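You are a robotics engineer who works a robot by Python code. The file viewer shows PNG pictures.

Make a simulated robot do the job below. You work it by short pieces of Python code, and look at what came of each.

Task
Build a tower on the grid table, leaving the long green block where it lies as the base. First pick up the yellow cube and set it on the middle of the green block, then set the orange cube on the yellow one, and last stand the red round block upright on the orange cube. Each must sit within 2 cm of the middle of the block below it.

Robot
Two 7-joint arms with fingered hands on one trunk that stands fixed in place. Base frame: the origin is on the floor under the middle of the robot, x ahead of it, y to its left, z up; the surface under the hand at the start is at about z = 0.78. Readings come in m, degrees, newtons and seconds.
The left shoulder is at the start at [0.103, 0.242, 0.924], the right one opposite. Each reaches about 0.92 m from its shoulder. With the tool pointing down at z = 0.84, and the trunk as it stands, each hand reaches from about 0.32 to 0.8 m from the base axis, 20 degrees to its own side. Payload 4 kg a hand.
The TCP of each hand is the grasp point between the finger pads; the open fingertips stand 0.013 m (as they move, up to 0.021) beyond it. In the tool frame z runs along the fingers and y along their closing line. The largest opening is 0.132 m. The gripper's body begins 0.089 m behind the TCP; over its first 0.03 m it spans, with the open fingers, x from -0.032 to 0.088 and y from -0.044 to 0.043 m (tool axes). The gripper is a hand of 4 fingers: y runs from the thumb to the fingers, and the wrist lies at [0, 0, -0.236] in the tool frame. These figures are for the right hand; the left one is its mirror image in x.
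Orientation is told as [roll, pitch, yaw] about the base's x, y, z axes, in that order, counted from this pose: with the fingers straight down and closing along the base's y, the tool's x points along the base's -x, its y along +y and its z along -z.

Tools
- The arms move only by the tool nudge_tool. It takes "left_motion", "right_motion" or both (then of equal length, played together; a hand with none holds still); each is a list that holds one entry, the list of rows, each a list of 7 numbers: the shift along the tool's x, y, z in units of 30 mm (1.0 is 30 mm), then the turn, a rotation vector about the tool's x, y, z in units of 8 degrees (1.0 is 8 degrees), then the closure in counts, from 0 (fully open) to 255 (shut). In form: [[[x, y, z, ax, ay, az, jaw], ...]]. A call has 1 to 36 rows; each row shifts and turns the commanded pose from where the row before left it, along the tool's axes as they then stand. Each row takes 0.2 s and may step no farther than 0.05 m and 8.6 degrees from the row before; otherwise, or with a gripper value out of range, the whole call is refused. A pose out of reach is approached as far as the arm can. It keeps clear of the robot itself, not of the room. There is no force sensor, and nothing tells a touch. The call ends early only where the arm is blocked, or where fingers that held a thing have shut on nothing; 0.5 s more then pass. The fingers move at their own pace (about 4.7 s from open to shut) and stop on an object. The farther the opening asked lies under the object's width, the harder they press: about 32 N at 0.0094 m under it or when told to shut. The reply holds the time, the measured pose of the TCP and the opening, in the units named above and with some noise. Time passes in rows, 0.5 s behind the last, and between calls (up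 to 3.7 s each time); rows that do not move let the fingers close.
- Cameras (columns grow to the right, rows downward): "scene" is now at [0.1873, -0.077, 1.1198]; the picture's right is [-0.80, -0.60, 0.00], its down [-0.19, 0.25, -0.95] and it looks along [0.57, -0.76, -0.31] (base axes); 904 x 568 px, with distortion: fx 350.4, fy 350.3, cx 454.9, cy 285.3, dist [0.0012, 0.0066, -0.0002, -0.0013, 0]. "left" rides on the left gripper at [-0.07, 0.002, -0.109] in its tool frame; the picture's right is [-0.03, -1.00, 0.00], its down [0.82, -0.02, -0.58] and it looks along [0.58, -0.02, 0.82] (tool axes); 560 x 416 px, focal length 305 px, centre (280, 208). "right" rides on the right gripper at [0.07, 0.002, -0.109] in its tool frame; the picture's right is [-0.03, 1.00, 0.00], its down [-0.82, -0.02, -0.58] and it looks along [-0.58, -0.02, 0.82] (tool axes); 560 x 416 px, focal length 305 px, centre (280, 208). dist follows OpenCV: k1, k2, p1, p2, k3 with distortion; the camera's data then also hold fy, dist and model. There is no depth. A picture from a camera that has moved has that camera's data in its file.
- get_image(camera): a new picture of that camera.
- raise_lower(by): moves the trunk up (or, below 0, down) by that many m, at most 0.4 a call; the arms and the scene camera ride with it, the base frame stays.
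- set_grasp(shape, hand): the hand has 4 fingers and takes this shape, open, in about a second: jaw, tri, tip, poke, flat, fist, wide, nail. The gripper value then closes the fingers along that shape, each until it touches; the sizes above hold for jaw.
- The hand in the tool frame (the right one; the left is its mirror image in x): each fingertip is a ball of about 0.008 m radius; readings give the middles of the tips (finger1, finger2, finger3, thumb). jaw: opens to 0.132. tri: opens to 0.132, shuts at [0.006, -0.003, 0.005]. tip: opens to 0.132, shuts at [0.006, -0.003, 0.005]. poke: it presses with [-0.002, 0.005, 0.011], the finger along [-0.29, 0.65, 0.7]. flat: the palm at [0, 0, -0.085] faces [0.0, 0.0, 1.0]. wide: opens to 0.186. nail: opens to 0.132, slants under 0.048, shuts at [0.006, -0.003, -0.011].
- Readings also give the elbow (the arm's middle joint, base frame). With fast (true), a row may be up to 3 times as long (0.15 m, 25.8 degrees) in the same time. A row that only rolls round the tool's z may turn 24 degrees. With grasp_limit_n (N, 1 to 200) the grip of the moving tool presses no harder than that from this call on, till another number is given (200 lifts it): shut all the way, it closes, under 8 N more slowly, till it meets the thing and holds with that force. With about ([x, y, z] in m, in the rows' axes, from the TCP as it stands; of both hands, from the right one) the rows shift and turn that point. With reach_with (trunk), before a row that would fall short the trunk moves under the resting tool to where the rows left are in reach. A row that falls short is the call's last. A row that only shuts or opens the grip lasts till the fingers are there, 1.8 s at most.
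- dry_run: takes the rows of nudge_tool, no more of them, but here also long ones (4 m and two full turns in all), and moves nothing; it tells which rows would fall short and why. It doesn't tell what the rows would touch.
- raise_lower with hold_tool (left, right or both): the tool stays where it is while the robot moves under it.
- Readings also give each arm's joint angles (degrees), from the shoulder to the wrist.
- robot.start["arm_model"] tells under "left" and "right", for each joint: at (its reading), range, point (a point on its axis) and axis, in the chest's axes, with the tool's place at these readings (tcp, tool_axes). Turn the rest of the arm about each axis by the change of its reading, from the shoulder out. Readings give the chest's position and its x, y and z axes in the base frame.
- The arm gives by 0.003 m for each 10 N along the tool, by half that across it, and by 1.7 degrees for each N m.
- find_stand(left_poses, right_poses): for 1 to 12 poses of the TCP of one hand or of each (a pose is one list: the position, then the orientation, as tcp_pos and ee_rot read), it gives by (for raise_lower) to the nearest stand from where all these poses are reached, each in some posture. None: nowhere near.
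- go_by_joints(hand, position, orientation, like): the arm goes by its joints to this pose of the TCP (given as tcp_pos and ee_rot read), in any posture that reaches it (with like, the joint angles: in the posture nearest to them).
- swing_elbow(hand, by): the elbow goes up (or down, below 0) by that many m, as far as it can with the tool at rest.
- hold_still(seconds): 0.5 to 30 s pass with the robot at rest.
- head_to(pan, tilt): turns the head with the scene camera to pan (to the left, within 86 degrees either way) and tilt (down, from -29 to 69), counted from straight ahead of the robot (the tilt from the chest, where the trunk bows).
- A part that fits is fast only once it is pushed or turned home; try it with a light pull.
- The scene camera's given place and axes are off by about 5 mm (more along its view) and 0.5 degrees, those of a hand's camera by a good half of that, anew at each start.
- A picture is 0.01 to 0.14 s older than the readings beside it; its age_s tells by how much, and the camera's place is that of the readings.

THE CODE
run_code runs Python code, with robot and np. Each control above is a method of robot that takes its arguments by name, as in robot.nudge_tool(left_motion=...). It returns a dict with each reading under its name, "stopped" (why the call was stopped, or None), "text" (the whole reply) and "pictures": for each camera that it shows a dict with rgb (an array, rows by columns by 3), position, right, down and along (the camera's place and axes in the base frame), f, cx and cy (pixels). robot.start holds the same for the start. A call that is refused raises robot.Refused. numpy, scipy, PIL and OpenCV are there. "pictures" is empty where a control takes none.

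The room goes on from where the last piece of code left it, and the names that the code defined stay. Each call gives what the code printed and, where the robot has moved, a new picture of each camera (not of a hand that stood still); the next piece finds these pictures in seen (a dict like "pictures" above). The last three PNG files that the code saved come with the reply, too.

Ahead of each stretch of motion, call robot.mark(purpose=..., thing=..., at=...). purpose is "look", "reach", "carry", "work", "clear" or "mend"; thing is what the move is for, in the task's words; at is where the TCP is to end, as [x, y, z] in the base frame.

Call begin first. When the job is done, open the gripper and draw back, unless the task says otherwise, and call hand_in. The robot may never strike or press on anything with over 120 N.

Request:
begin()

```text
The code runs in /workdir/runs/start0.
t: 0.0
left_tcp_pos: [0.5428, -0.0276, 1.0638]
left_ee_rot: [0.0, 0.1, -0.1]
left_gripper_width: 0.132
left_shape: jaw
left_fingertips: [[-0.0182, 0.0736, 0.0049], [0.0178, 0.0748, 0.0052], [0.0185, -0.0741, 0.0053], [-0.018, -0.0733, 0.005]]
left_joint angles: [148.2, -0.2, -86.7, 51.6, -58.7, 115.2, -29.8]
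left_elbow: [0.3781, 0.2112, 1.1494]
right_tcp_pos: [0.3133, -0.458, 1.0886]
right_ee_rot: [0.0, 0.1, 0.2]
right_gripper_width: 0.1321
right_shape: jaw
right_fingertips: [[0.0176, 0.0744, 0.0044], [-0.0188, 0.0736, 0.0051], [-0.0188, -0.0737, 0.005], [0.0181, -0.0739, 0.0048]]
right_joint angles: [43.9, 144.5, -2.5, 95.9, -35.0, 108.7, 91.5]
right_elbow: [0.0079, -0.4515, 1.1979]
trunk travel left (down, up): [-0.156, 0.599]
chest position: [0.0858, 0.0008, 0.9289]
chest axes: [[0.9457, 0.0004, -0.3252], [-0.0004, 1.0, 0.0001], [0.3252, 0.0001, 0.9457]]
head pan, tilt: [-52.8, 18.1]
at 0 s; pictures: scene, right, left
```

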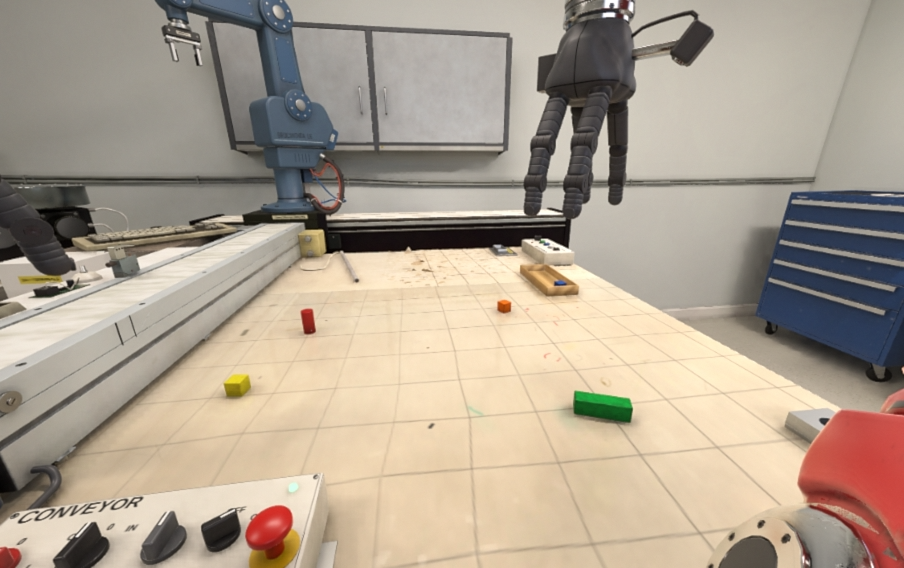

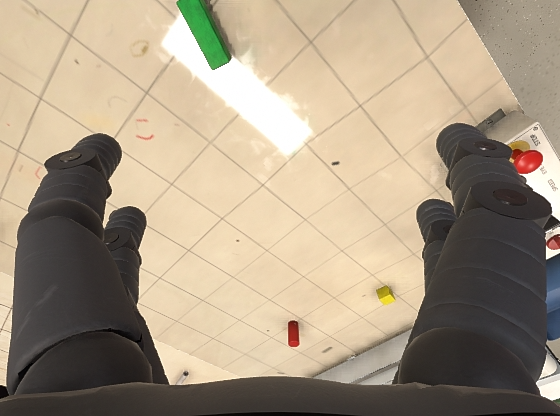

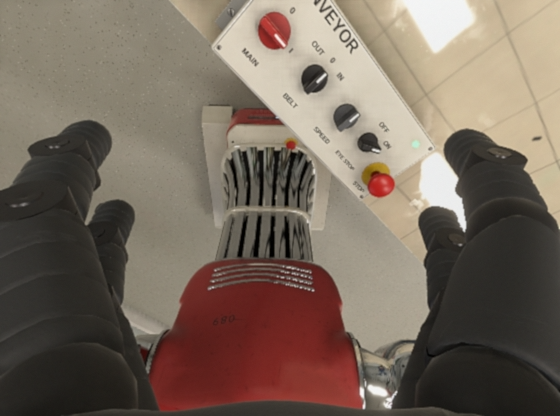

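```python
from PIL import Image
import cv2
S=robot.start
print(S.keys())
for k,p in S['pictures'].items():
    print(k,{a:(b if a!='rgb' else b.shape) for a,b in p.items()})
print(S['arm_model'])
def crop(p,box,s,name):
    im=Image.fromarray(p['rgb']).crop(box); im=im.resize((im.width*s,im.height*s),Image.BICUBIC); im.save(name)
p=S['pictures']['scene']
ims=[]
for c in [(237,385),(308,321),(504,306),(603,407)]:
    im=Image.fromarray(p['rgb']).crop((c[0]-40,c[1]-30,c[0]+40,c[1]+30)).resize((640,480),Image.BICUBIC); ims.append(np.array(im))
Image.fromarray(np.vstack([np.hstack(ims[:2]),np.hstack(ims[2:])])).save('a.png')
p=S['pictures']['right']
ims=[]
for c in [(385,295),(293,333),(205,40)]:
    im=Image.fromarray(p['rgb']).crop((c[0]-40,c[1]-40,c[0]+40,c[1]+40)).resize((640,640),Image.BICUBIC); ims.append(np.array(im))
Image.fromarray(np.hstack(ims)).save('b.png')
```

```text
dict_keys(['stopped', 'text', 't', 'left_tcp_pos', 'left_ee_rot', 'left_gripper_width', 'left_shape', 'left_fingertips', 'left_joint angles', 'left_elbow', 'right_tcp_pos', 'right_ee_rot', 'right_gripper_width', 'right_shape', 'right_fingertips', 'right_joint angles', 'right_elbow', 'trunk travel left (down, up)', 'chest position', 'chest axes', 'head pan, tilt', 'pictures', 'arm_model'])
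scene {'position': array([ 0.1873, -0.077 ,  1.1198]), 'right': array([-7.962e-01, -6.050e-01,  7.000e-04]), 'down': array([-0.189 ,  0.2476, -0.9503]), 'along': array([ 0.5747, -0.7568, -0.3115]), 'f': 350.4, 'cx': 454.9, 'cy': 285.3, 'fy': 350.3, 'dist': array([ 0.0012,  0.0066, -0.0002, -0.0013,  0.    ]), 'model': 'radial', 'age_s': 0.043, 'rgb': (568, 904, 3)}
right {'position': array([ 0.2427, -0.4573,  1.1951]), 'right': array([ 0.0251,  0.9997, -0.001 ]), 'down': array([ 0.8168, -0.0199,  0.5767]), 'along': array([ 0.5764, -0.0153, -0.817 ]), 'f': 305.0, 'cx': 280.0, 'cy': 208.0, 'age_s': 0.033, 'rgb': (416, 560, 3)}
left {'position': array([ 0.6109, -0.0249,  1.1732]), 'right': array([ 0.0257, -0.9997,  0.    ]), 'down': array([-0.8152, -0.021 ,  0.5788]), 'along': array([-0.5786, -0.0149, -0.8155]), 'f': 305.0, 'cx': 280.0, 'cy': 208.0, 'age_s': 0.04, 'rgb': (416, 560, 3)}
{'left': {'at': [148.18, -0.23, -86.69, 51.58, -58.73, 115.22, -29.82], 'range': [[-66.0, 170.0], [-23.0, 147.0], [-147.0, 147.0], [2.0, 144.0], [-164.0, 164.0], [-115.0, 115.0], [-172.0, 172.0]], 'point': [[0.0187, 0.1705, 0.0012], [0.0187, 0.2424, 0.0012], [0.0745, 0.242, 0.0914], [0.2033, 0.2102, 0.3027], [0.247, 0.1473, 0.3801], [0.3107, -0.0269, 0.502], [0.3286, -0.0269, 0.45]], 'axis': [[0.0, -1.0, 0.0], [-0.8501, 0.0, 0.5266], [-0.5265, 0.004, -0.8501], [0.8486, -0.0577, -0.5259], [-0.2871, 0.7847, -0.5494], [0.8203, 0.4976, 0.282], [-0.3252, 0.0001, 0.9457]], 'slides': [False, False, False, False, False, False, False], 'tcp': [0.3876, -0.0269, 0.2785], 'tool_axes': [[-0.9457, -0.0004, -0.3252], [-0.0003, 1.0, -0.0002], [0.3252, -0.0001, -0.9457]]}, 'right': {'at': [43.88, 144.54, -2.5, 95.95, -35.03, 108.66, 91.46], 'range': [[-66.0, 170.0], [-23.0, 147.0], [-147.0, 147.0], [2.0, 144.0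], [-164.0, 164.0], [-115.0, 115.0], [-172.0, 172.0]], 'point': [[0.0187, -0.1704, 0.0012], [0.0187, -0.2423, 0.0012], [-0.0413, -0.3039, 0.0635], [-0.1584, -0.4486, 0.2295], [-0.0907, -0.4639, 0.3134], [0.085, -0.4584, 0.4489], [0.1029, -0.4584, 0.3969]], 'axis': [[0.0, -1.0, 0.0], [-0.7202, 0.0, -0.6937], [-0.5651, -0.5801, 0.5867], [-0.3706, 0.8138, 0.4477], [0.7917, 0.0247, 0.6104], [-0.0246, 0.9997, -0.0085], [0.3251, -0.0001, -0.9457]], 'slides': [False, False, False, False, False, False, False], 'tcp': [0.1619, -0.4584, 0.2254], 'tool_axes': [[-0.9457, -0.0006, -0.3251], [-0.0005, 1.0, -0.0002], [0.3251, -0.0001, -0.9457]]}}
at 0 s; pictures: a.png, b.png
```

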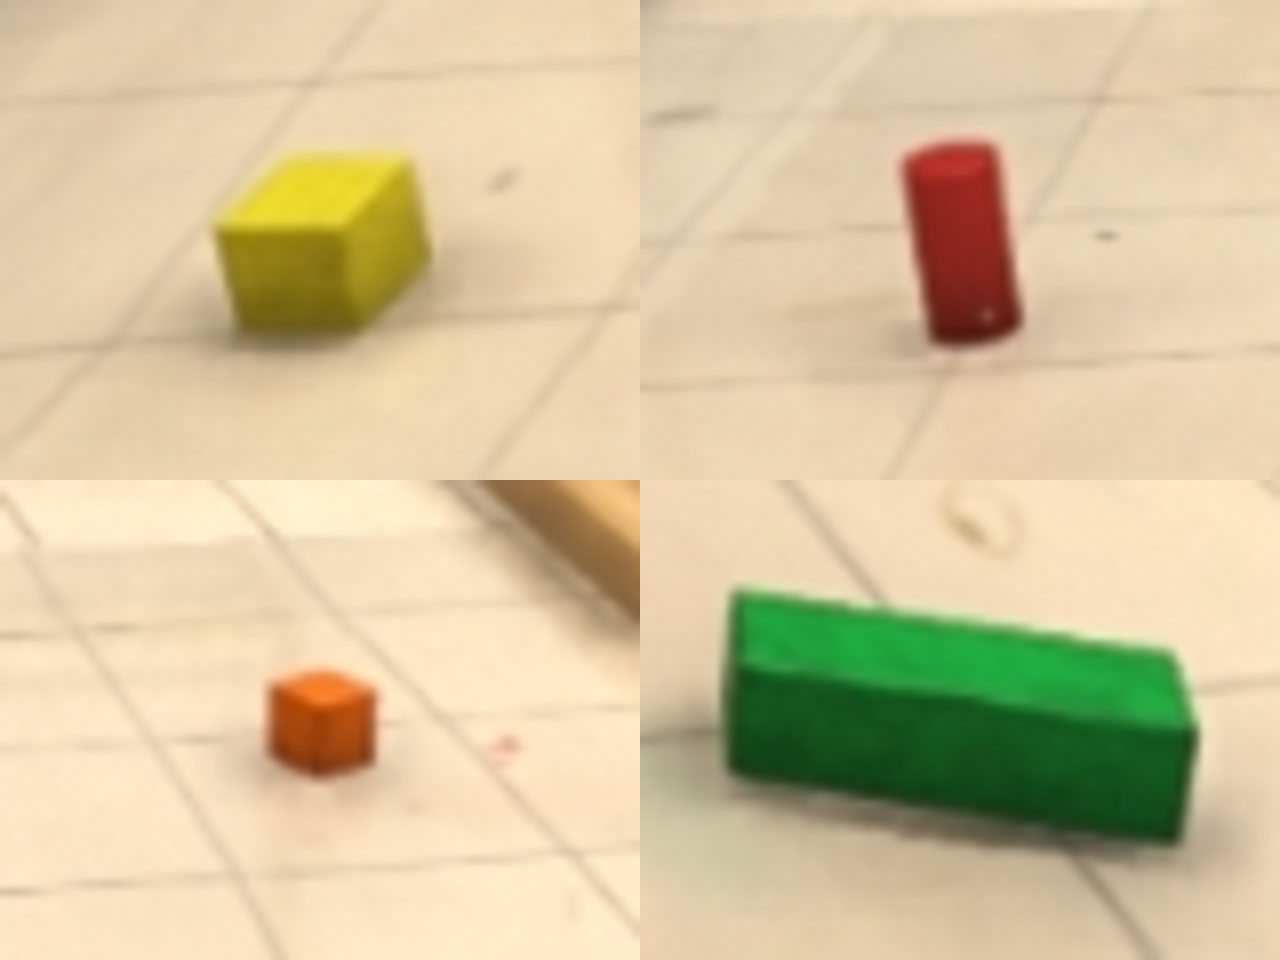

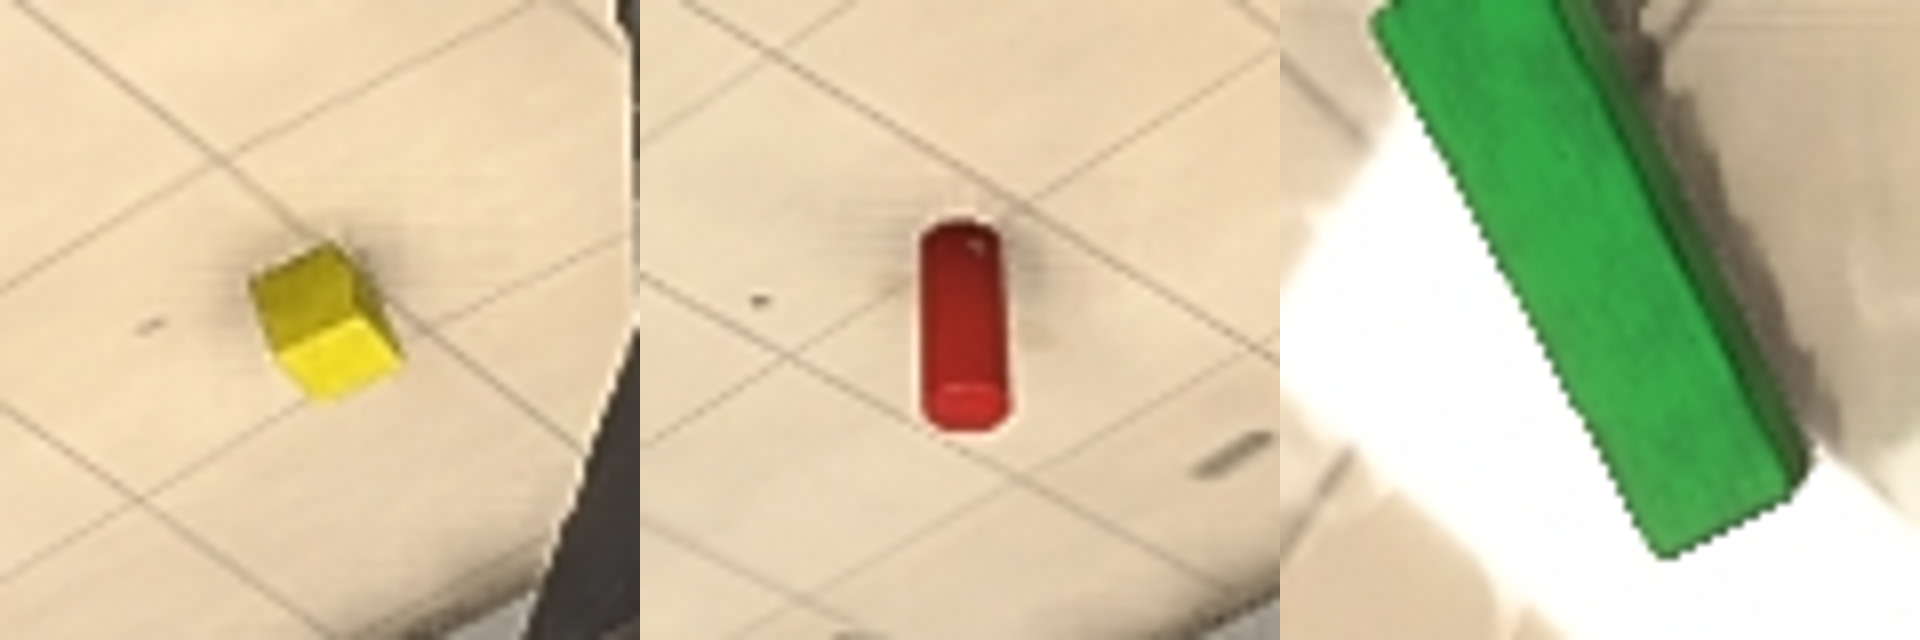

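```python
from scipy.spatial.transform import Rotation as Rot
from scipy.optimize import least_squares
def ray(p,uv):
    if 'dist' in p:
        K=np.array([[p['f'],0,p['cx']],[0,p['fy'],p['cy']],[0,0,1]])
        x,y=cv2.undistortPoints(np.array([[uv]],float),K,np.array(p['dist']))[0,0]
    else:
        x,y=(uv[0]-p['cx'])/p['f'],(uv[1]-p['cy'])/p['f']
    d=p['along']+x*p['right']+y*p['down']
    return np.array(p['position']),d/np.linalg.norm(d)
def proj(p,P):
    P=np.atleast_2d(P)-p['position']
    c=np.stack([P@p['right'],P@p['down'],P@p['along']],1)
    if 'dist' in p:
        K=np.array([[p['f'],0,p['cx']],[0,p['fy'],p['cy']],[0,0,1]])
        return cv2.projectPoints(c,np.zeros(3),np.zeros(3),K,np.array(p['dist']))[0][:,0]
    return c[:,:2]/c[:,2:]*p['f']+[p['cx'],p['cy']]
def onz(p,uv,z):
    o,d=ray(p,uv); return o+d*(z-o[2])/d[2]
def tri(*obs):
    A=np.zeros((3,3));b=np.zeros(3);rs=[]
    for p,uv in obs:
        o,d=ray(p,uv);M=np.eye(3)-np.outer(d,d);A+=M;b+=M@o;rs.append((o,M))
    X=np.linalg.solve(A,b)
    return X,[np.linalg.norm(M@(X-o)) for o,M in rs]
np.set_printoptions(precision=4,suppress=True)
sc=S['pictures']['scene'];rc=S['pictures']['right']
def A(i,X,Y):
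    c=[(237,385),(308,321),(504,306),(603,407)][i]
    return (c[0]-40+(X%640)/8-.5,c[1]-30+(Y%480)/8-.5)
def B(i,X,Y):
    c=[(385,295),(293,333),(205,40)][i]
    return (c[0]-40+(X%640)/8-.5,c[1]-40+Y/8-.5)
print('yellow top',tri((sc,A(0,316,193)),(rc,B(0,338,360))))
print('red top',tri((sc,A(1,951,160)),(rc,B(1,967,408))))
print('green corner',tri((sc,A(3,735,590)),(rc,B(2,1663,563))))
print('green corner',tri((sc,A(3,728,660)),(rc,B(2,1790,497))))
print('green corner bottom',tri((sc,A(3,728,772)),(rc,B(2,1813,457))))
print('spot',tri((sc,(431,426)),(rc,(336,163))))
print('spot',tri((sc,A(1,1105,236)),(rc,B(1,760,301))))
print('spot',tri((sc,A(0,502,181)),(rc,B(0,150,326))))
for z in (0.78,):
    print('Y bottom',[onz(sc,A(0,*q),z) for q in [(240,332),(358,330),(432,258)]])
    print('Y bottom',[onz(rc,B(0,*q),z) for q in [(248,280),(333,240)]])
    print('Y top',[onz(sc,A(0,*q),z+.025) for q in [(216,230),(343,228),(413,157),(293,157)]])
    print('Y top',[onz(rc,B(0,*q),z+.025) for q in [(274,354),(360,314),(405,360),(320,406)]])
    print('O bottom',[onz(sc,A(2,*q),z) for q in [(270,755),(318,778),(376,760)]])
    print('O top',[onz(sc,A(2,*q),z+.025) for q in [(268,686),(318,706),(378,688),(325,669)]])
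    print('G bottom',[onz(sc,A(3,*q),z) for q in [(728,772),(1180,845)]])
    print('G top',[onz(sc,A(3,*q),z+.025) for q in [(735,590),(728,660),(1198,728),(1172,652)]])
    print('R bottom',onz(sc,A(1,975,325),z),onz(rc,B(1,960,240),z))
```

```text
yellow top (array([ 0.7559, -0.254 ,  0.8012]), [np.float64(0.0035851484682870092), np.float64(0.003585148468286987)])
red top (array([ 0.8641, -0.4433,  0.8291]), [np.float64(0.004070025022454698), np.float64(0.00407002502245472)])
green corner (array([ 0.3148, -0.5386,  0.8103]), [np.float64(0.0003474206298170927), np.float64(0.00034742062981707705)])
green corner (array([ 0.3078, -0.519 ,  0.8089]), [np.float64(0.0015269846342975714), np.float64(0.0015269846342975202)])
green corner bottom (array([ 0.3057, -0.5185,  0.7866]), [np.float64(0.0011215799538902892), np.float64(0.0011215799538902282)])
spot (array([ 0.4559, -0.3782,  0.7807]), [np.float64(0.0015540524001138904), np.float64(0.001554052400113918)])
spot (array([ 0.8919, -0.5022,  0.7785]), [np.float64(0.004341512556653951), np.float64(0.004341512556653911)])
spot (array([ 0.7725, -0.2936,  0.7768]), [np.float64(0.003856088065598124), np.float64(0.0038560880655981082)])
Y bottom [array([ 0.7608, -0.2363,  0.78  ]), array([ 0.743 , -0.2505,  0.78  ]), array([ 0.7568, -0.2704,  0.78  ])]
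Y bottom [array([ 0.745 , -0.2743,  0.78  ]), array([ 0.7302, -0.2552,  0.78  ])]
Y top [array([ 0.7578, -0.2354,  0.805 ]), array([ 0.739 , -0.2504,  0.805 ]), array([ 0.7545, -0.27  ,  0.805 ]), array([ 0.7737, -0.2554,  0.805 ])]
Y top [array([ 0.7426, -0.2746,  0.805 ]), array([ 0.728 , -0.2561,  0.805 ]), array([ 0.7457, -0.2417,  0.805 ]), array([ 0.7633, -0.2597,  0.805 ])]
O bottom [array([ 0.6053, -0.8073,  0.78  ]), array([ 0.5835, -0.7998,  0.78  ]), array([ 0.5762, -0.8241,  0.78  ])]
O top [array([ 0.6048, -0.8032,  0.805 ]), array([ 0.5834, -0.7975,  0.805 ]), array([ 0.5762, -0.8228,  0.805 ]), array([ 0.5981, -0.8277,  0.805 ])]
G bottom [array([ 0.3092, -0.5272,  0.78  ]), array([ 0.2384, -0.5564,  0.78  ])]
G top [array([ 0.3173, -0.5465,  0.805 ]), array([ 0.311 , -0.5246,  0.805 ]), array([ 0.2389, -0.5555,  0.805 ]), array([ 0.2474, -0.576 ,  0.805 ])]
R bottom [ 0.8732 -0.4462  0.78  ] [ 0.8538 -0.4447  0.78  ]
at 0 s; pictures: none, as the robot has not moved
```

```python
Image.fromarray(sc['rgb']).resize((1808,1136),Image.BICUBIC).save('a.png')
u=np.array([np.cos(np.radians(38)),np.sin(np.radians(38)),0])
for q in [(60,460),(100,428),(200,343),(290,268)]:
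    P=onz(sc,q,.78);print('conv foot',P,P@u)
print('yellow',np.array([.748,-.256,0])@u,'red',np.array([.86,-.445,0])@u)
for q in [(785,427),(812,442),(700,333),(600,277)]: print('side',onz(sc,q,.78))
for q in [(460,0),(520,105)]: print('edge',onz(rc,q,.78))
lc=S['pictures']['left']
print('estop',tri((sc,(270,524)),(lc,(381,184)),(rc,(530,160))))
print('lamp',tri((sc,(293,488)),(lc,(415,145))))
def Rtool(head,tilt):
    R0=np.diag([-1.,1,-1])
    return Rot.from_euler('z',head,degrees=True).as_matrix()@Rot.from_euler('y',-tilt,degrees=True).as_matrix()@R0
def rpy(R): return Rot.from_matrix(R@np.diag([-1.,1,-1])).as_euler('xyz',degrees=True)
def R_of(e): return Rot.from_euler('xyz',e,degrees=True).as_matrix()@np.diag([-1.,1,-1])
PIN=np.array([0.018,0,0.005])
def pose(P,head,tilt):
    R=Rtool(head,tilt);return np.array(P)-R@PIN,R
for name,P,h,ts in [('Y',(.748,-.256,.795),38,(0,15,25)),('Yp',(.277,-.546,.82),23,(0,15,25)),('O',(.59,-.812,.795),-16,(25,30,35,40)),('Op',(.277,-.546,.845),23,(30,35,40)),('R',(.86,-.445,.815),-15,(30,35,40,45)),('Rp',(.277,-.546,.89),0,(35,40,45))]:
    for t in ts:
        p,R=pose(P,h,t)
        r=robot.find_stand(right_poses=[list(map(float,p))+list(map(float,rpy(R))),list(map(float,p+[0,0,.06]))+list(map(float,rpy(R)))])
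        print(name,t,r['text'][:200])
```

```text
conv foot [ 0.7821 -0.0627  0.78  ] 0.5777344622387284
conv foot [ 0.8201 -0.1029  0.78  ] 0.5829215399293795
conv foot [ 1.0004 -0.2792  0.78  ] 0.6164376373505284
conv foot [ 1.4153 -0.6988  0.78  ] 0.6850589106673011
yellow 0.43182270601445943 red 0.40371989158186283
side [ 0.0657 -0.6773  0.78  ]
side [ 0.0412 -0.6611  0.78  ]
side [ 0.1809 -0.9615  0.78  ]
side [ 0.4804 -1.2698  0.78  ]
edge [ 0.2544 -0.2556  0.78  ]
edge [ 0.374  -0.1383  0.78  ]
estop (array([ 0.4227, -0.1524,  0.8542]), [np.float64(0.0034420800919017958), np.float64(0.0007054286358258899), np.float64(0.003753143993874691)])
lamp (array([ 0.4655, -0.1897,  0.8323]), [np.float64(0.00034997851918641183), np.float64(0.00034997851918656416)])
Y 0 by: None
Y 15 by: 0.0
Y 25 by: 0.0
Yp 0 by: 0.0
Yp 15 by: 0.0
Yp 25 by: 0.0
O 25 by: None
O 30 by: None
O 35 by: None
O 40 by: None
Op 30 by: 0.0
Op 35 by: 0.0
Op 40 by: 0.0
R 30 by: None
R 35 by: None
R 40 by: None
R 45 by: -0.1
Rp 35 by: 0.0
Rp 40 by: 0.0
Rp 45 by: 0.0
at 0 s; pictures: scene, a.png
```

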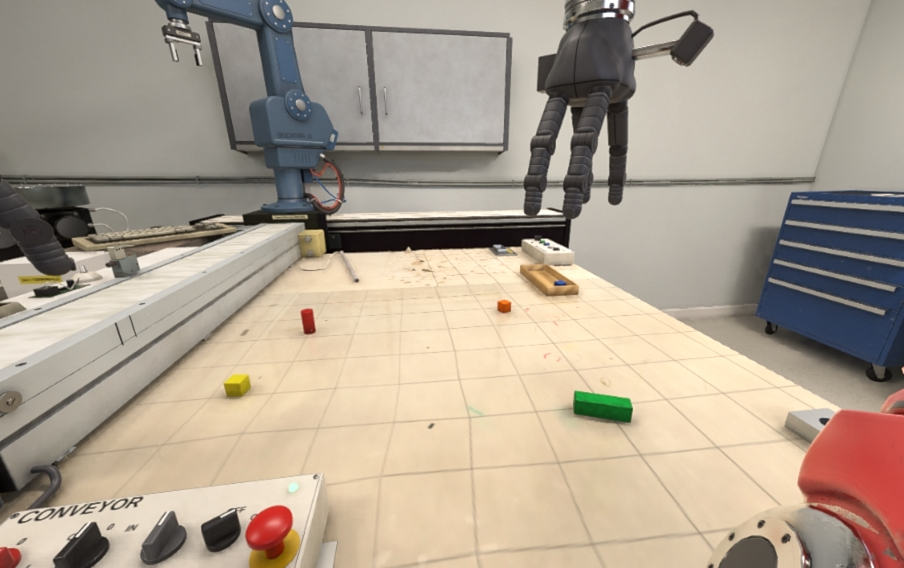

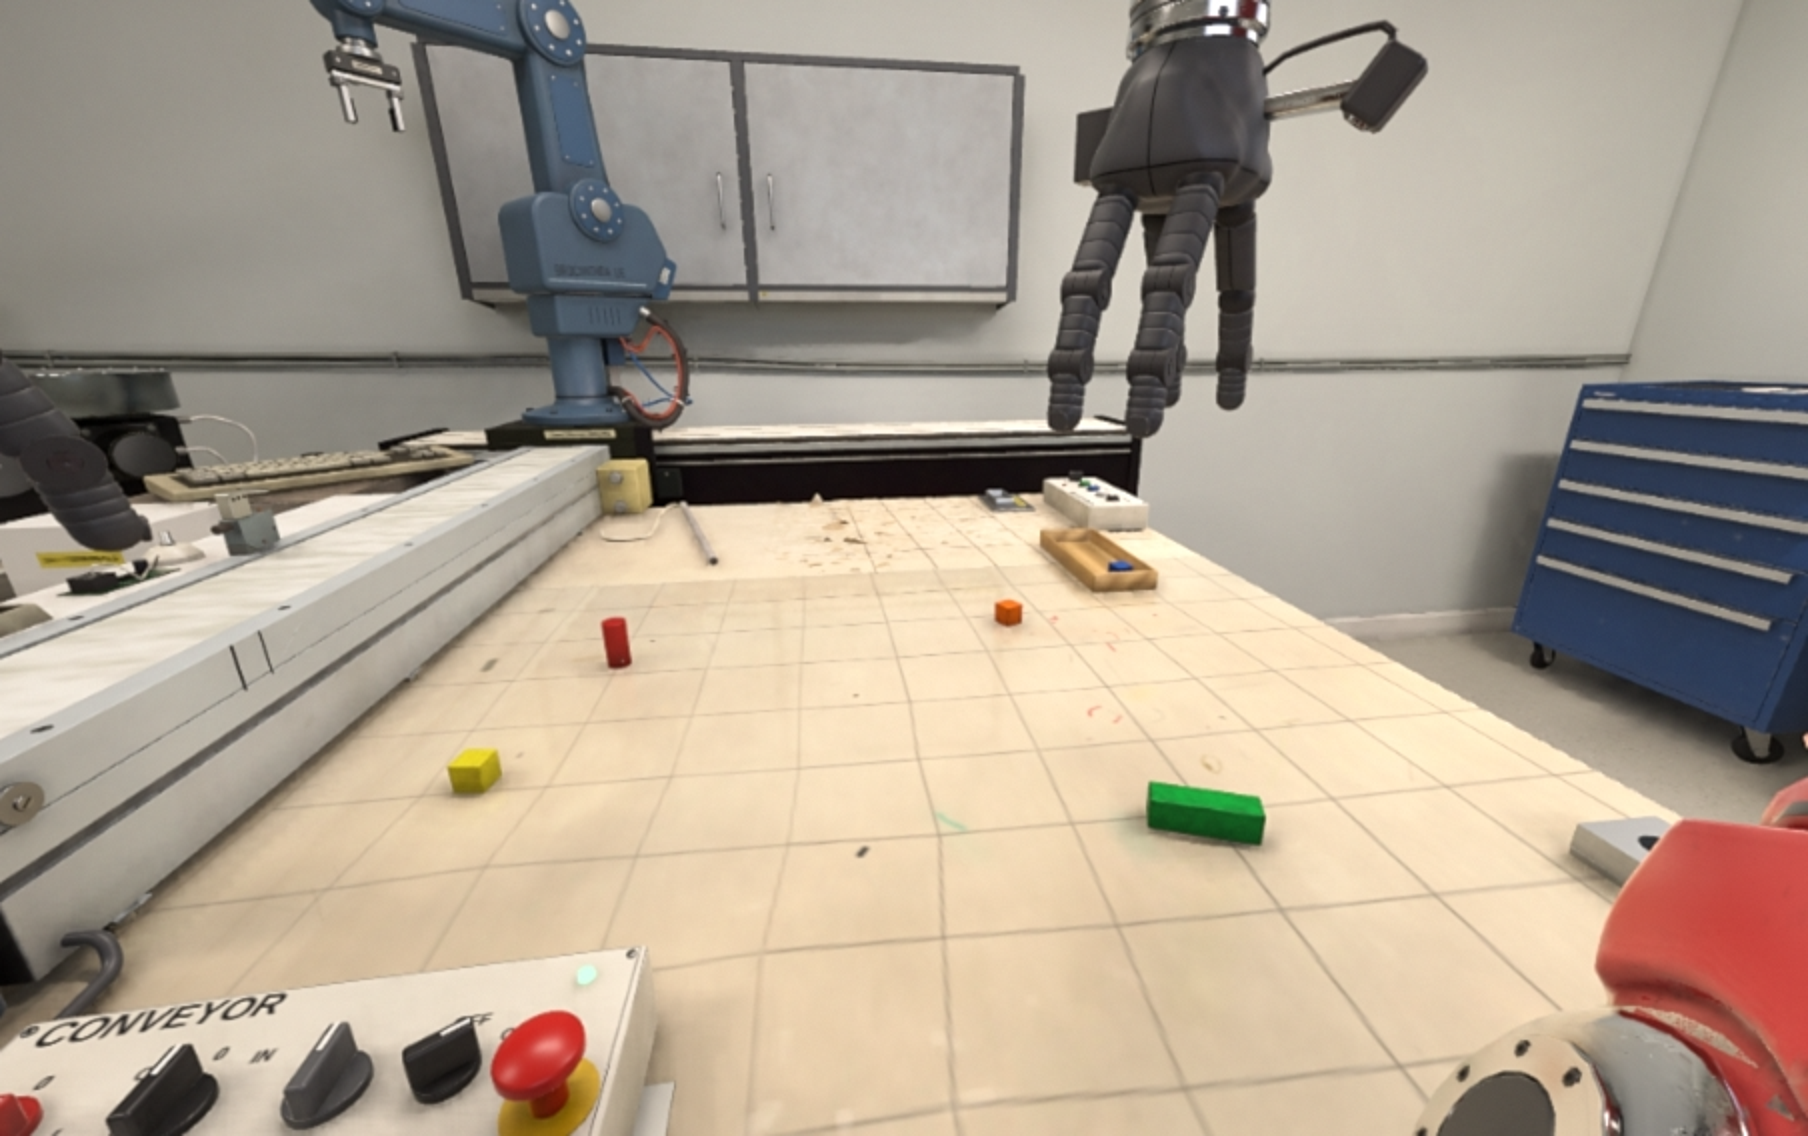

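```python
M=S['arm_model']['right']
CP=np.array(S['chest position']);CA=np.array(S['chest axes']).T
def fk(q,CP=CP,CA=CA):
    R=np.eye(3);t=np.zeros(3);pts=[]
    for i in range(7):
        a=np.array(M['axis'][i]);p=np.array(M['point'][i])
        pts.append(CP+CA@(R@p+t))
        Ri=Rot.from_rotvec(a/np.linalg.norm(a)*np.radians(q[i]-M['at'][i])).as_matrix()
        t=R@(p-Ri@p)+t;R=R@Ri
    return CP+CA@(R@np.array(M['tcp'])+t),CA@R@np.array(M['tool_axes']).T,np.array(pts)
q0=np.array(M['at'])
print(fk(q0))
for e in (2,10,15,20,25,30,40,50,60,120,144):
    q=q0.copy();q[3]=e;pts=fk(q)[2];print(e,np.linalg.norm(pts[5]-pts[1]))
SH=fk(q0)[2][1]
for name,P,hs,ts in [('Y',(.748,-.256,.795),(38,),(15,25,35)),('O',(.59,-.812,.795),(-16,),(40,45,50,55)),('Op',(.277,-.546,.845),(23,0,-16,-67),(45,50,55)),('R',(.86,-.445,.815),(-15,),(45,50,55,60)),('Rp',(.277,-.546,.89),(23,0,-15),(50,55,60))]:
  for h in hs:
    for t in ts:
        p,R=pose(P,h,t)
        o=[]
        for dp in (np.zeros(3),-R[:,2]*.06):
            r=robot.find_stand(right_poses=[list(map(float,p+dp))+list(map(float,rpy(R)))]);o.append(r['text'][:20])
        print(name,h,t,round(np.linalg.norm(p-.236*R[:,2]-SH),4),o)
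# hand camera body outline from the scene picture
tp=np.array(S['right_tcp_pos']);Rt=R_of(S['right_ee_rot'])
for q in [(1378,133),(1428,68),(1345,110),(1392,22)]:
    o,d=ray(sc,(q[0]/2,q[1]/2));P=o+d*(tp[1]-o[1])/d[1];print(Rt.T@(P-tp))
```

```text
(array([ 0.3124, -0.4575,  1.0894]), array([[-1.0001, -0.0009, -0.0001],
       [-0.001 ,  1.    , -0.0001],
       [ 0.0001,  0.0001, -1.0001]]), array([[ 0.1039, -0.1696,  0.9239],
       [ 0.104 , -0.2415,  0.9239],
       [ 0.0675, -0.3031,  1.0024],
       [ 0.0108, -0.4478,  1.1974],
       [ 0.1021, -0.4631,  1.2547],
       [ 0.3124, -0.4575,  1.3257],
       [ 0.3124, -0.4575,  1.2707]]))
2 0.6810438664197924
10 0.6828644094657993
15 0.682315543689889
20 0.6804700310431095
25 0.6773314040025207
30 0.6729056668548438
40 0.6602291691917533
50 0.6425374892762562
60 0.6199659892818314
120 0.39419934438256743
144 0.27010658847443875
Y 38 15 0.6196 ['by: -0.1', 'by: 0.0']
Y 38 25 0.5886 ['by: -0.1', 'by: 0.0']
Y 38 35 0.5597 ['by: -0.1', 'by: 0.0']
O -16 40 0.6402 ['by: 0.0', 'by: 0.0']
O -16 45 0.6266 ['by: 0.0', 'by: 0.0']
O -16 50 0.6141 ['by: 0.0', 'by: 0.0']
O -16 55 0.603 ['by: 0.0', 'by: 0.0']
Op 23 45 0.3817 ['by: 0.0', 'by: 0.0']
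Op 23 50 0.383 ['by: 0.0', 'by: 0.0']
Op 23 55 0.3848 ['by: 0.0', 'by: 0.0']
Op 0 45 0.3222 ['by: 0.0', 'by: 0.0']
Op 0 50 0.3175 ['by: 0.0', 'by: 0.0']
Op 0 55 0.3137 ['by: 0.0', 'by: 0.0']
Op -16 45 0.2819 ['by: 0.0', 'by: 0.0']
Op -16 50 0.2721 ['by: 0.0', 'by: 0.0']
Op -16 55 0.2636 ['by: -0.1', 'by: -0.1']
Op -67 45 0.2206 ['by: -0.1', 'by: -0.1']
Op -67 50 0.2006 ['by: 0.3', 'by: 0.4']
Op -67 55 0.1816 ['by: 0.3', 'by: 0.4']
R -15 45 0.6296 ['by: -0.1', 'by: 0.0']
R -15 50 0.6128 ['by: -0.1', 'by: -0.1']
R -15 55 0.5975 ['by: -0.1', 'by: -0.1']
R -15 60 0.5839 ['by: -0.1', 'by: 0.0']
Rp 23 50 0.396 ['by: 0.0', 'by: 0.0']
Rp 23 55 0.3959 ['by: 0.0', 'by: 0.0']
Rp 23 60 0.3961 ['by: 0.0', 'by: 0.0']
Rp 0 50 0.333 ['by: 0.0', 'by: 0.0']
Rp 0 55 0.3273 ['by: 0.0', 'by: 0.0']
Rp 0 60 0.3223 ['by: 0.0', 'by: 0.0']
Rp -15 50 0.2927 ['by: 0.0', 'by: 0.0']
Rp -15 55 0.2825 ['by: 0.0', 'by: 0.0']
Rp -15 60 0.2734 ['by: 0.0', 'by: 0.0']
[ 0.0793  0.0003 -0.1122]
[ 0.0921  0.0003 -0.1322]
[ 0.0658  0.0002 -0.1227]
[ 0.0769  0.0003 -0.1505]
at 0 s; pictures: scene
```

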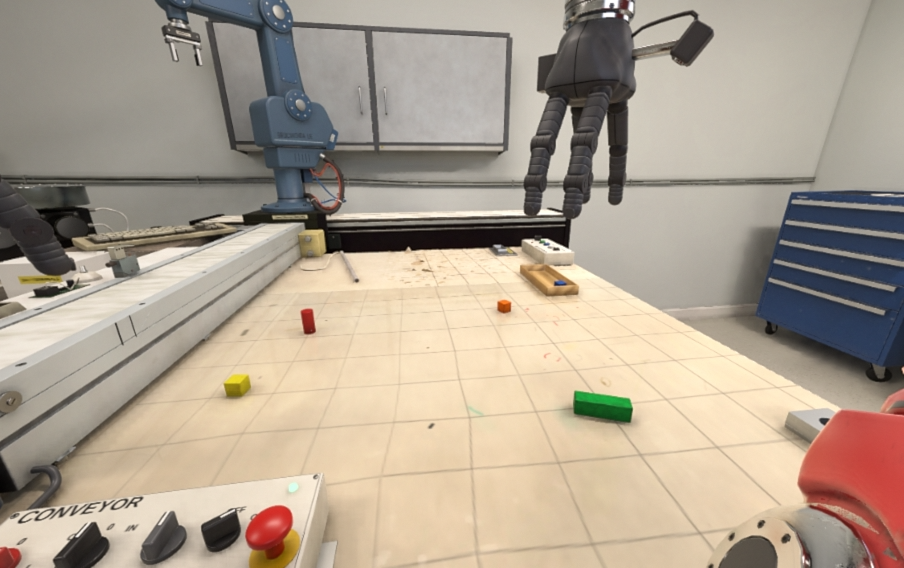

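```python
def rows_from(p,R,poses,jaws):
    rows=[]
    for (p2,R2),j in zip(poses,jaws):
        s=R.T@(p2-p)/.03; a=np.degrees(Rot.from_matrix(R.T@R2).as_rotvec())/8
        rows.append([float(v) for v in (*s,*a,j)]);p,R=p2,R2
    return rows
cur=(np.array(S['right_tcp_pos']),R_of(S['right_ee_rot']))
Y=np.array([.748,-.256,.795]);G=np.array([.277,-.546,.805]);O=np.array([.59,-.812,.795]);RD=np.array([.86,-.445,.815])
up=lambda z:np.array([0,0,z])
def route(ty,to,tr):
    return [pose(Y+up(.07),38,ty),pose(Y,38,ty),pose(Y+up(.07),38,ty),pose(G+up(.06),23,ty),pose(G+up(.015),23,ty),pose(G+up(.08),23,ty),
    pose(O+up(.06)+[-.03,.01,0],-16,to),pose(O,-16,to),pose(O+up(.06)+[-.02,.02,0],-16,to),pose(G+up(.08),23,to),pose(G+up(.04),23,to),pose(G+up(.11),23,to),
    pose(RD+up(.05)+[-.05,.013,0],-15,tr),pose(RD,-15,tr),pose(RD+up(.06)+[-.03,0,0],-15,tr),pose(G+up(.12),15,tr),pose(G+up(.085),15,tr),pose(G+up(.17),15,tr)]
ps=route(25,42,46)
r=robot.dry_run(right_motion=[rows_from(*cur,ps,[140]*len(ps))]);print(r['text'])
```

```text
every row is in reach
right fingertips at the last pose, as now bent (base frame): [[0.256, -0.475, 0.975], [0.28, -0.468, 1.001], [0.318, -0.611, 1.001], [0.294, -0.618, 0.975]]
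at 0 s; pictures: scene
```

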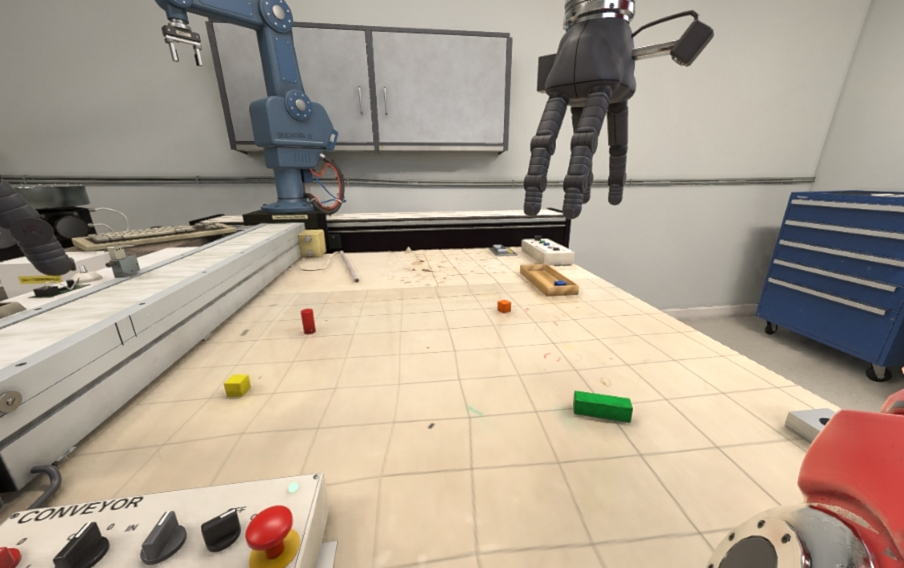

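```python
from scipy.spatial.transform import Slerp
from scipy.special import comb
last=S
def state(r=None):
    r=r or last
    return np.array(r['right_tcp_pos']),R_of(r['right_ee_rot'])
def pin(r=None):
    p,R=state(r);return p+R@PIN
def plan(ctrl,R1,n,jaw,turn=(0,1),ramp=.3):
    """Bezier path of the pinch point with a smooth speed profile"""
    p0,R0=state();C=np.array([p0+R0@PIN]+[np.array(c,float) for c in ctrl]);k=len(C)-1
    u=np.linspace(0,1,600);Bz=sum(comb(k,i)*(u**i*(1-u)**(k-i))[:,None]*C[i] for i in range(k+1))
    L=np.r_[0,np.cumsum(np.linalg.norm(np.diff(Bz,axis=0),axis=1))];L/=L[-1]
    v=np.minimum(1,np.minimum(u,1-u)/ramp);v=np.sin(v*np.pi/2)**1.3;s=np.cumsum(v);s/=s[-1]
    ss=np.interp(np.arange(1,n+1)/n,u,s)
    sl=Slerp([0,1],Rot.from_matrix([R0,R1]));ps=[]
    for a in ss:
        P=np.array([np.interp(a,L,Bz[:,i]) for i in range(3)])
        R=sl(np.clip((a-turn[0])/(turn[1]-turn[0]),0,1)).as_matrix();ps.append((P-R@PIN,R))
    rows=rows_from(p0,R0,ps,jaw if hasattr(jaw,'__len__') else [jaw]*n)
    a=np.array(rows);print('max step',np.linalg.norm(a[:,:3],axis=1).max()*.03,np.linalg.norm(a[:,3:6],axis=1).max()*8)
    return rows,ps
def go(rows,**k):
    global last
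    last=robot.nudge_tool(right_motion=[rows],**k)
    print('stopped',last['stopped'])
    print('\n'.join(l for l in last['text'].split('\n') if not l.startswith('left')));print('pinch',pin())
cnt=lambda w:int(round(255*(1-w/.132)))
R1=Rtool(38,25);P1=Y-R1[:,2]*.055
robot.mark(purpose='reach',thing='yellow cube',at=[float(v) for v in pose(Y,38,25)[0]])
last=robot.set_grasp(shape='tip',hand='right');print(last['right_fingertips'])
rows,ps=plan([P1-R1[:,2]*.12,P1],R1,16,cnt(.06))
d=robot.dry_run(right_motion=[rows]);print(d['text'])
if d['text'].startswith('every'): go(rows)
```

```text
[[0.0176, 0.0744, 0.0044], [-0.0188, 0.0736, 0.0051], [-0.0188, -0.0737, 0.005], [0.0181, -0.0739, 0.0048]]
max step 0.04465070308587951 3.7554656348737367
every row is in reach
right fingertips at the last pose, as now bent (base frame): [[0.684, -0.214, 0.846], [0.71, -0.194, 0.862], [0.8, -0.311, 0.862], [0.775, -0.331, 0.847]]
stopped None
t: 5.2
right_tcp_pos: [0.7407, -0.2627, 0.8591]
right_ee_rot: [-0.1, -24.8, 37.7]
right_gripper_width: 0.0591
right_shape: tip
right_fingertips: [[0.0177, 0.0378, 0.0047], [-0.0172, 0.0374, 0.0052], [-0.018, -0.0386, 0.0051], [0.0176, -0.0382, 0.0054]]
right_joint angles: [-35.4, 142.5, 52.5, 73.0, -53.7, 61.9, 75.8]
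right_elbow: [0.3531, -0.4375, 1.0852]
right joints allow a turn about the tool's z of: [100.0, -250.0]
trunk travel left (down, up): [-0.156, 0.599]
chest position: [0.0852, 0.0, 0.9299]
chest axes: [[0.9459, 0.0, -0.3244], [0.0, 1.0, 0.0], [0.3244, 0.0, 0.9459]]
head pan, tilt: [-52.8, 18.1]
pinch [ 0.7294 -0.2714  0.847 ]
at 5 s; pictures: scene, right
```

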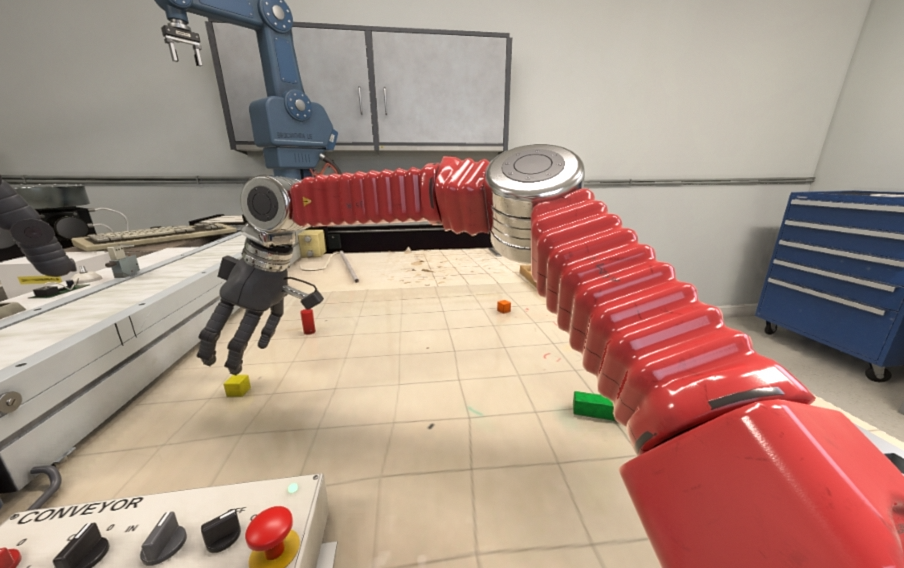

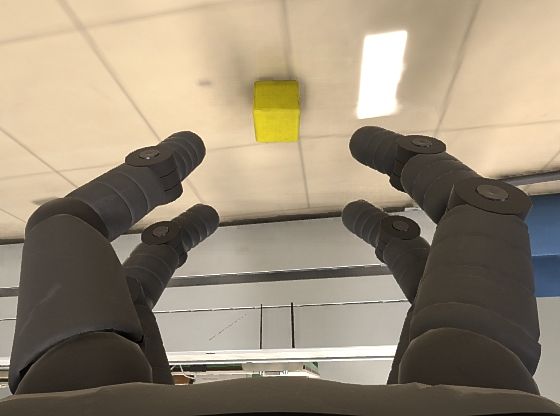

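```python
y1=seen['right'];s1=seen['scene'];st1=last
def zoom(p,c,hw,hh,s,marks=[],lines=[]):
    x0,y0=int(c[0]-hw),int(c[1]-hh)
    im=np.array(Image.fromarray(p['rgb']).crop((x0,y0,x0+2*hw,y0+2*hh)).resize((2*hw*s,2*hh*s),Image.BICUBIC))
    f=lambda q:(int(round((q[0]+.5-x0)*s)),int(round((q[1]+.5-y0)*s)))
    for P,r in marks:
        q=proj(p,P)[0];cv2.circle(im,f(q),max(2,int(r*p['f']/((P-p['position'])@p['along'])*s)),(0,255,255),1)
    for a,b in lines:
        cv2.line(im,f(proj(p,a)[0]),f(proj(p,b)[0]),(0,0,255),1)
    return im
def tips(r=None):
    r=r or last;p,R=state(r);return [(p+R@np.array(t),.008) for t in r['right_fingertips']]
def box(c,yaw,dims):
    R=Rot.from_euler('z',yaw,degrees=True).as_matrix()
    V=np.array([[i,j,k] for i in(-.5,.5) for j in(-.5,.5) for k in(-.5,.5)])*dims@R.T+c
    return V,[(V[i],V[j]) for i in range(8) for j in range(i) if bin(i^j).count('1')==1]
a=zoom(y1,(280,160),130,100,5,tips());b=zoom(s1,(245,350),50,50,10,tips())
Image.fromarray(np.hstack([a,b])).save('a.png')
Image.fromarray(zoom(y1,(277,111),45,45,10)).save('b.png')
print({k:v for k,v in y1.items() if k!='rgb'})
```

```text
{'position': array([ 0.653 , -0.3285,  0.9285]), 'right': array([-0.5925,  0.8055,  0.0121]), 'down': array([0.408 , 0.2872, 0.8666]), 'along': array([ 0.6946,  0.5184, -0.4987]), 'f': 305.0, 'cx': 280.0, 'cy': 208.0, 'age_s': 0.023}
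at 5 s; pictures: b.png
```

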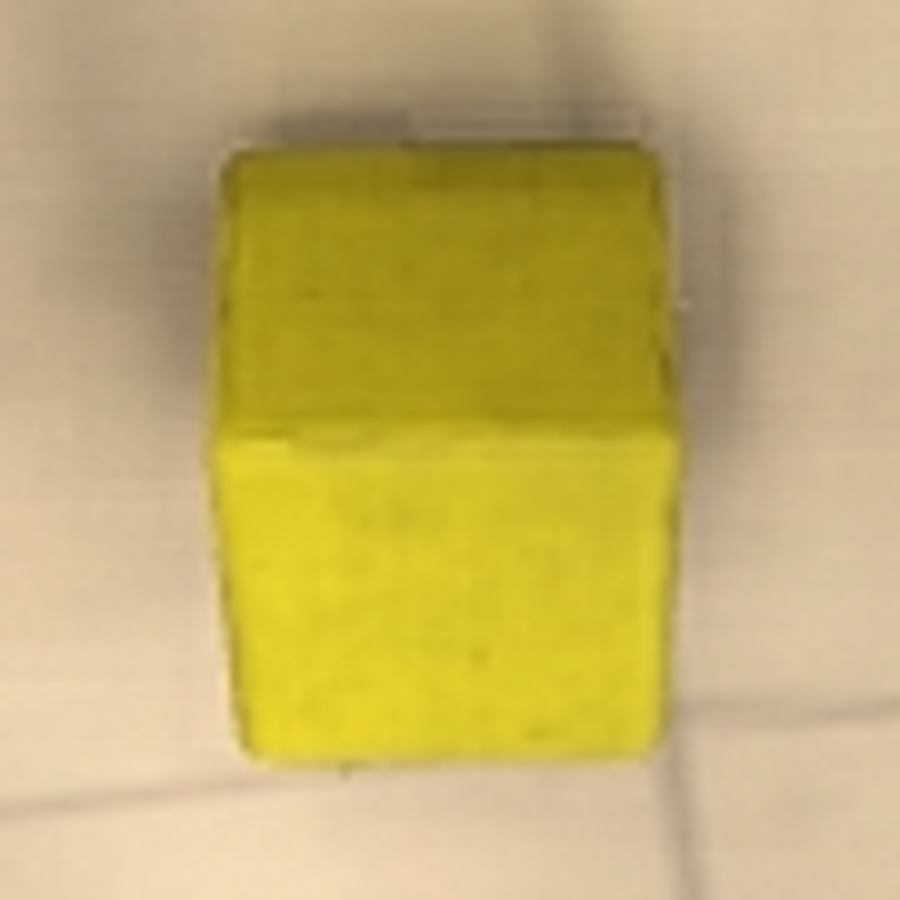

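View /workdir/runs/start0/a.png

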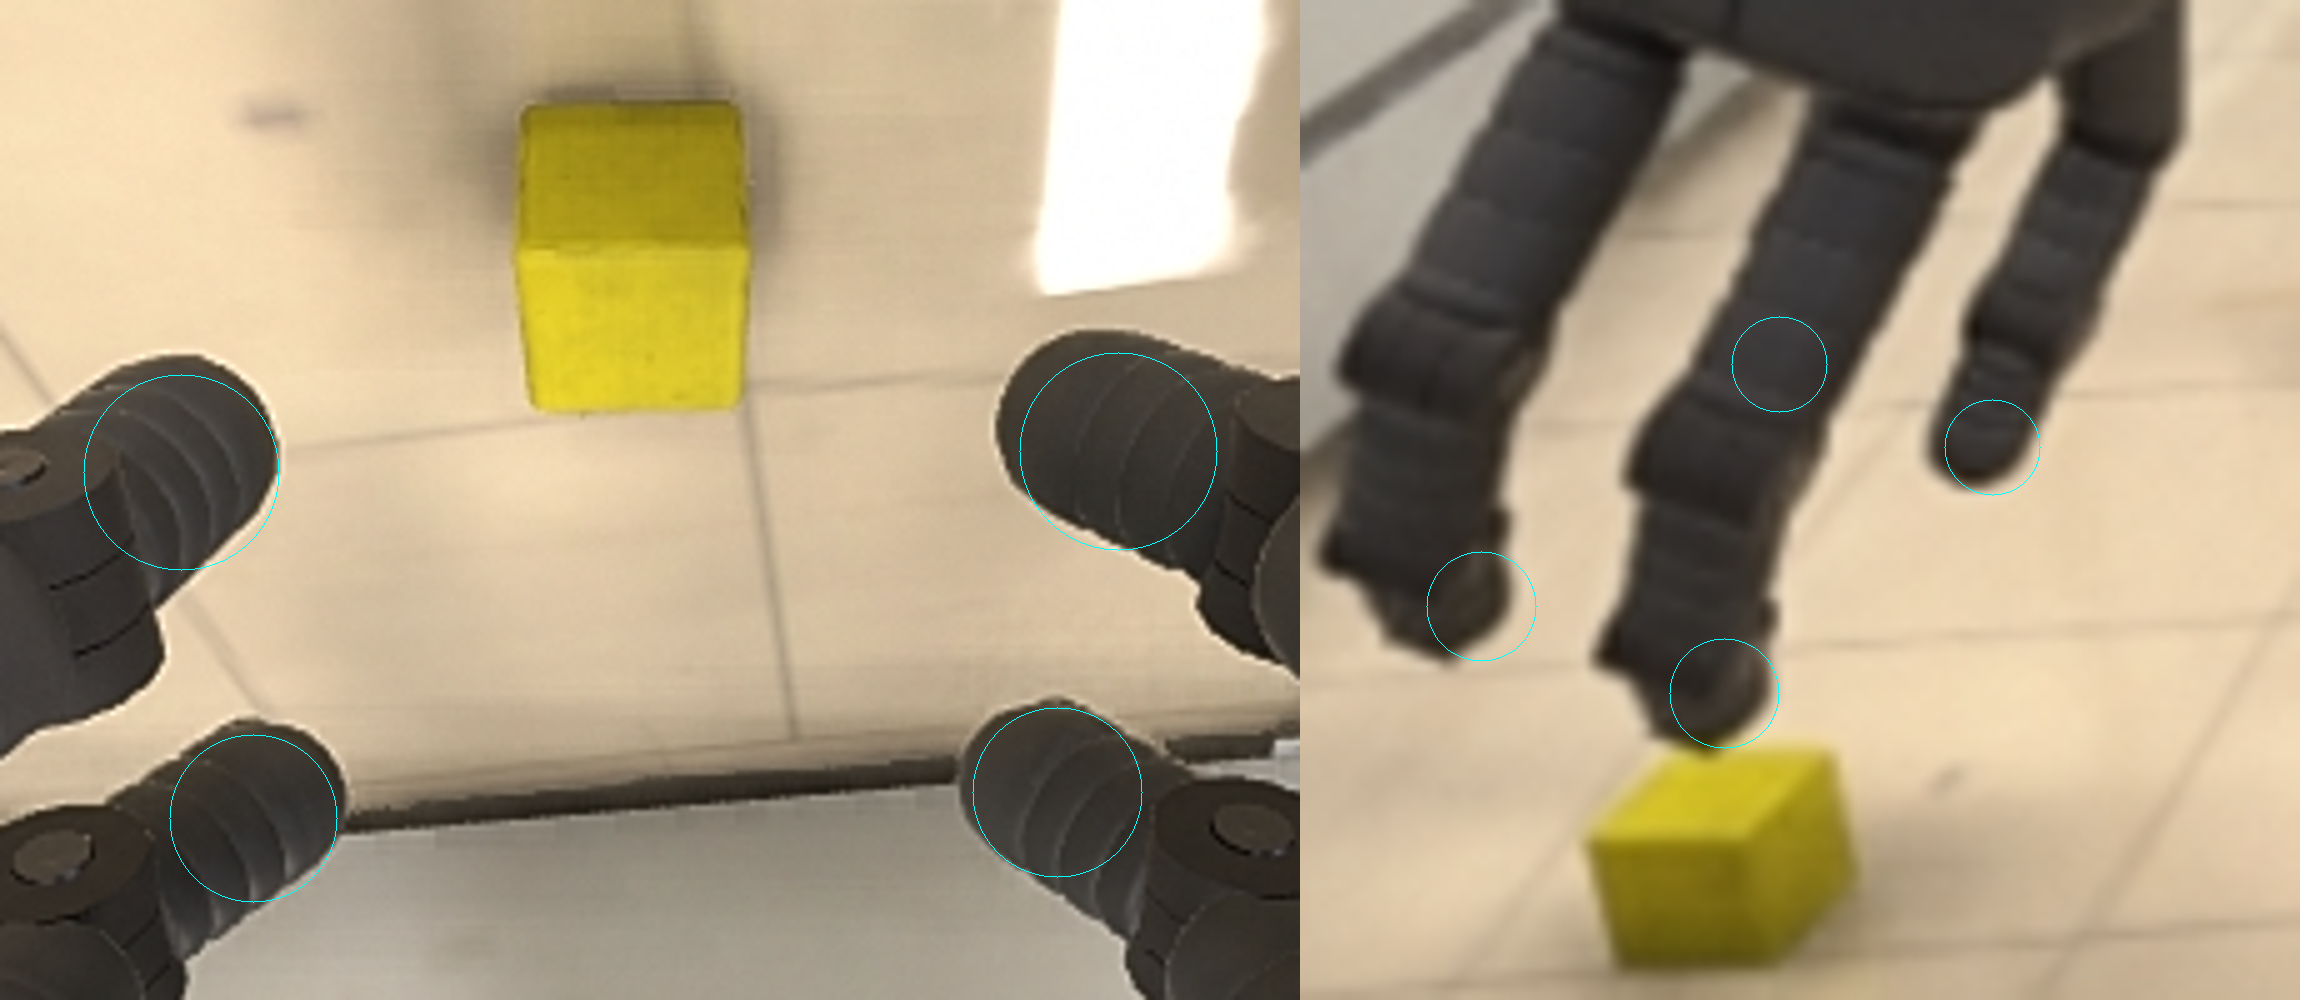

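```python
def Z(c,hw,hh,s,X,Y): return (int(c[0]-hw)+X/s-.5,int(c[1]-hh)+Y/s-.5)
# vertex index: 4*(x+)+2*(y+)+(z+)
obsY=[(y1,i,Z((277,111),45,45,10,*q),1) for i,q in [(0,(224,148)),(2,(660,143)),(1,(209,437)),(3,(684,430)),(5,(243,768)),(7,(665,760))]]
obsY0=[(rc,i,B(0,*q),1) for i,q in [(0,(248,280)),(2,(333,240)),(1,(274,354)),(3,(360,314)),(7,(405,360)),(5,(320,406))]]
obsYs=[(sc,i,A(0,*q),.5) for i,q in [(6,(240,332)),(2,(358,330)),(0,(432,258)),(7,(216,230)),(3,(343,228)),(1,(413,157)),(5,(293,157))]]
def fitbox(obs,x0,zt=None,size=None):
    def f(x):
        V,_=box(np.array([x[0],x[1],x[2]+x[4]/2]),x[3],[x[4]]*3)
        r=[w*(proj(p,V[i])[0]-q) for p,i,q,w in obs]
        if zt: r.append([(x[2]-zt)*1e5])
        if size: r.append([(x[4]-size)*1e6])
        return np.concatenate(r)
    s=least_squares(f,x0,x_scale=[.01,.01,.01,10,.01]);return s.x,np.sqrt(np.mean(s.fun**2))
x0=[.748,-.256,.78,38,.025]
print(fitbox(obsY,x0,zt=.78));print(fitbox(obsY,x0,size=.025));print(fitbox(obsY+obsY0,x0));print(fitbox(obsY+obsYs,x0));print(fitbox(obsY+obsY0+obsYs,x0))
```

```text
(array([ 0.7538, -0.2549,  0.78  , 36.8342,  0.0244]), np.float64(0.571492209070662))
(array([ 0.7563, -0.2531,  0.7763, 36.8342,  0.025 ]), np.float64(0.571492209070691))
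(array([ 0.7615, -0.2495,  0.7686, 36.9513,  0.0261]), np.float64(0.9230832117933875))
(array([ 0.7551, -0.254 ,  0.7783, 36.7878,  0.0247]), np.float64(0.6952102357268257))
(array([ 0.7562, -0.2532,  0.7763, 36.8861,  0.0248]), np.float64(1.0477148373730443))
at 5 s; pictures: none, as the robot has not moved
```

```python
a=zoom(rc,(105,185),55,65,7,tips(S));b=zoom(rc,(450,180),55,65,7,tips(S));c=zoom(sc,(575,190),55,65,7,tips(S))
Image.fromarray(np.hstack([a,b,c])).save('c1.png')
print([proj(rc,t[0])[0] for t in tips(S)],[proj(sc,t[0])[0] for t in tips(S)])
print({k:v for k,v in s1.items() if k!='rgb'})
```

```text
[array([470.9941, 151.1689]), array([442.3312, 223.0362]), array([127.535 , 230.0022]), array([ 97.6652, 159.1896])] [array([568.8756, 213.5357]), array([530.744 , 211.5162]), array([582.1898, 201.0406]), array([613.3881, 202.3545])]
{'position': array([ 0.1873, -0.0771,  1.1205]), 'right': array([-0.7965, -0.6046,  0.001 ]), 'down': array([-0.1892,  0.2477, -0.9502]), 'along': array([ 0.5743, -0.757 , -0.3116]), 'f': 350.4, 'cx': 454.9, 'cy': 285.3, 'fy': 350.3, 'dist': array([ 0.0012,  0.0066, -0.0002, -0.0013,  0.    ]), 'model': 'radial', 'age_s': 0.033}
at 5 s; pictures: none, as the robot has not moved
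```

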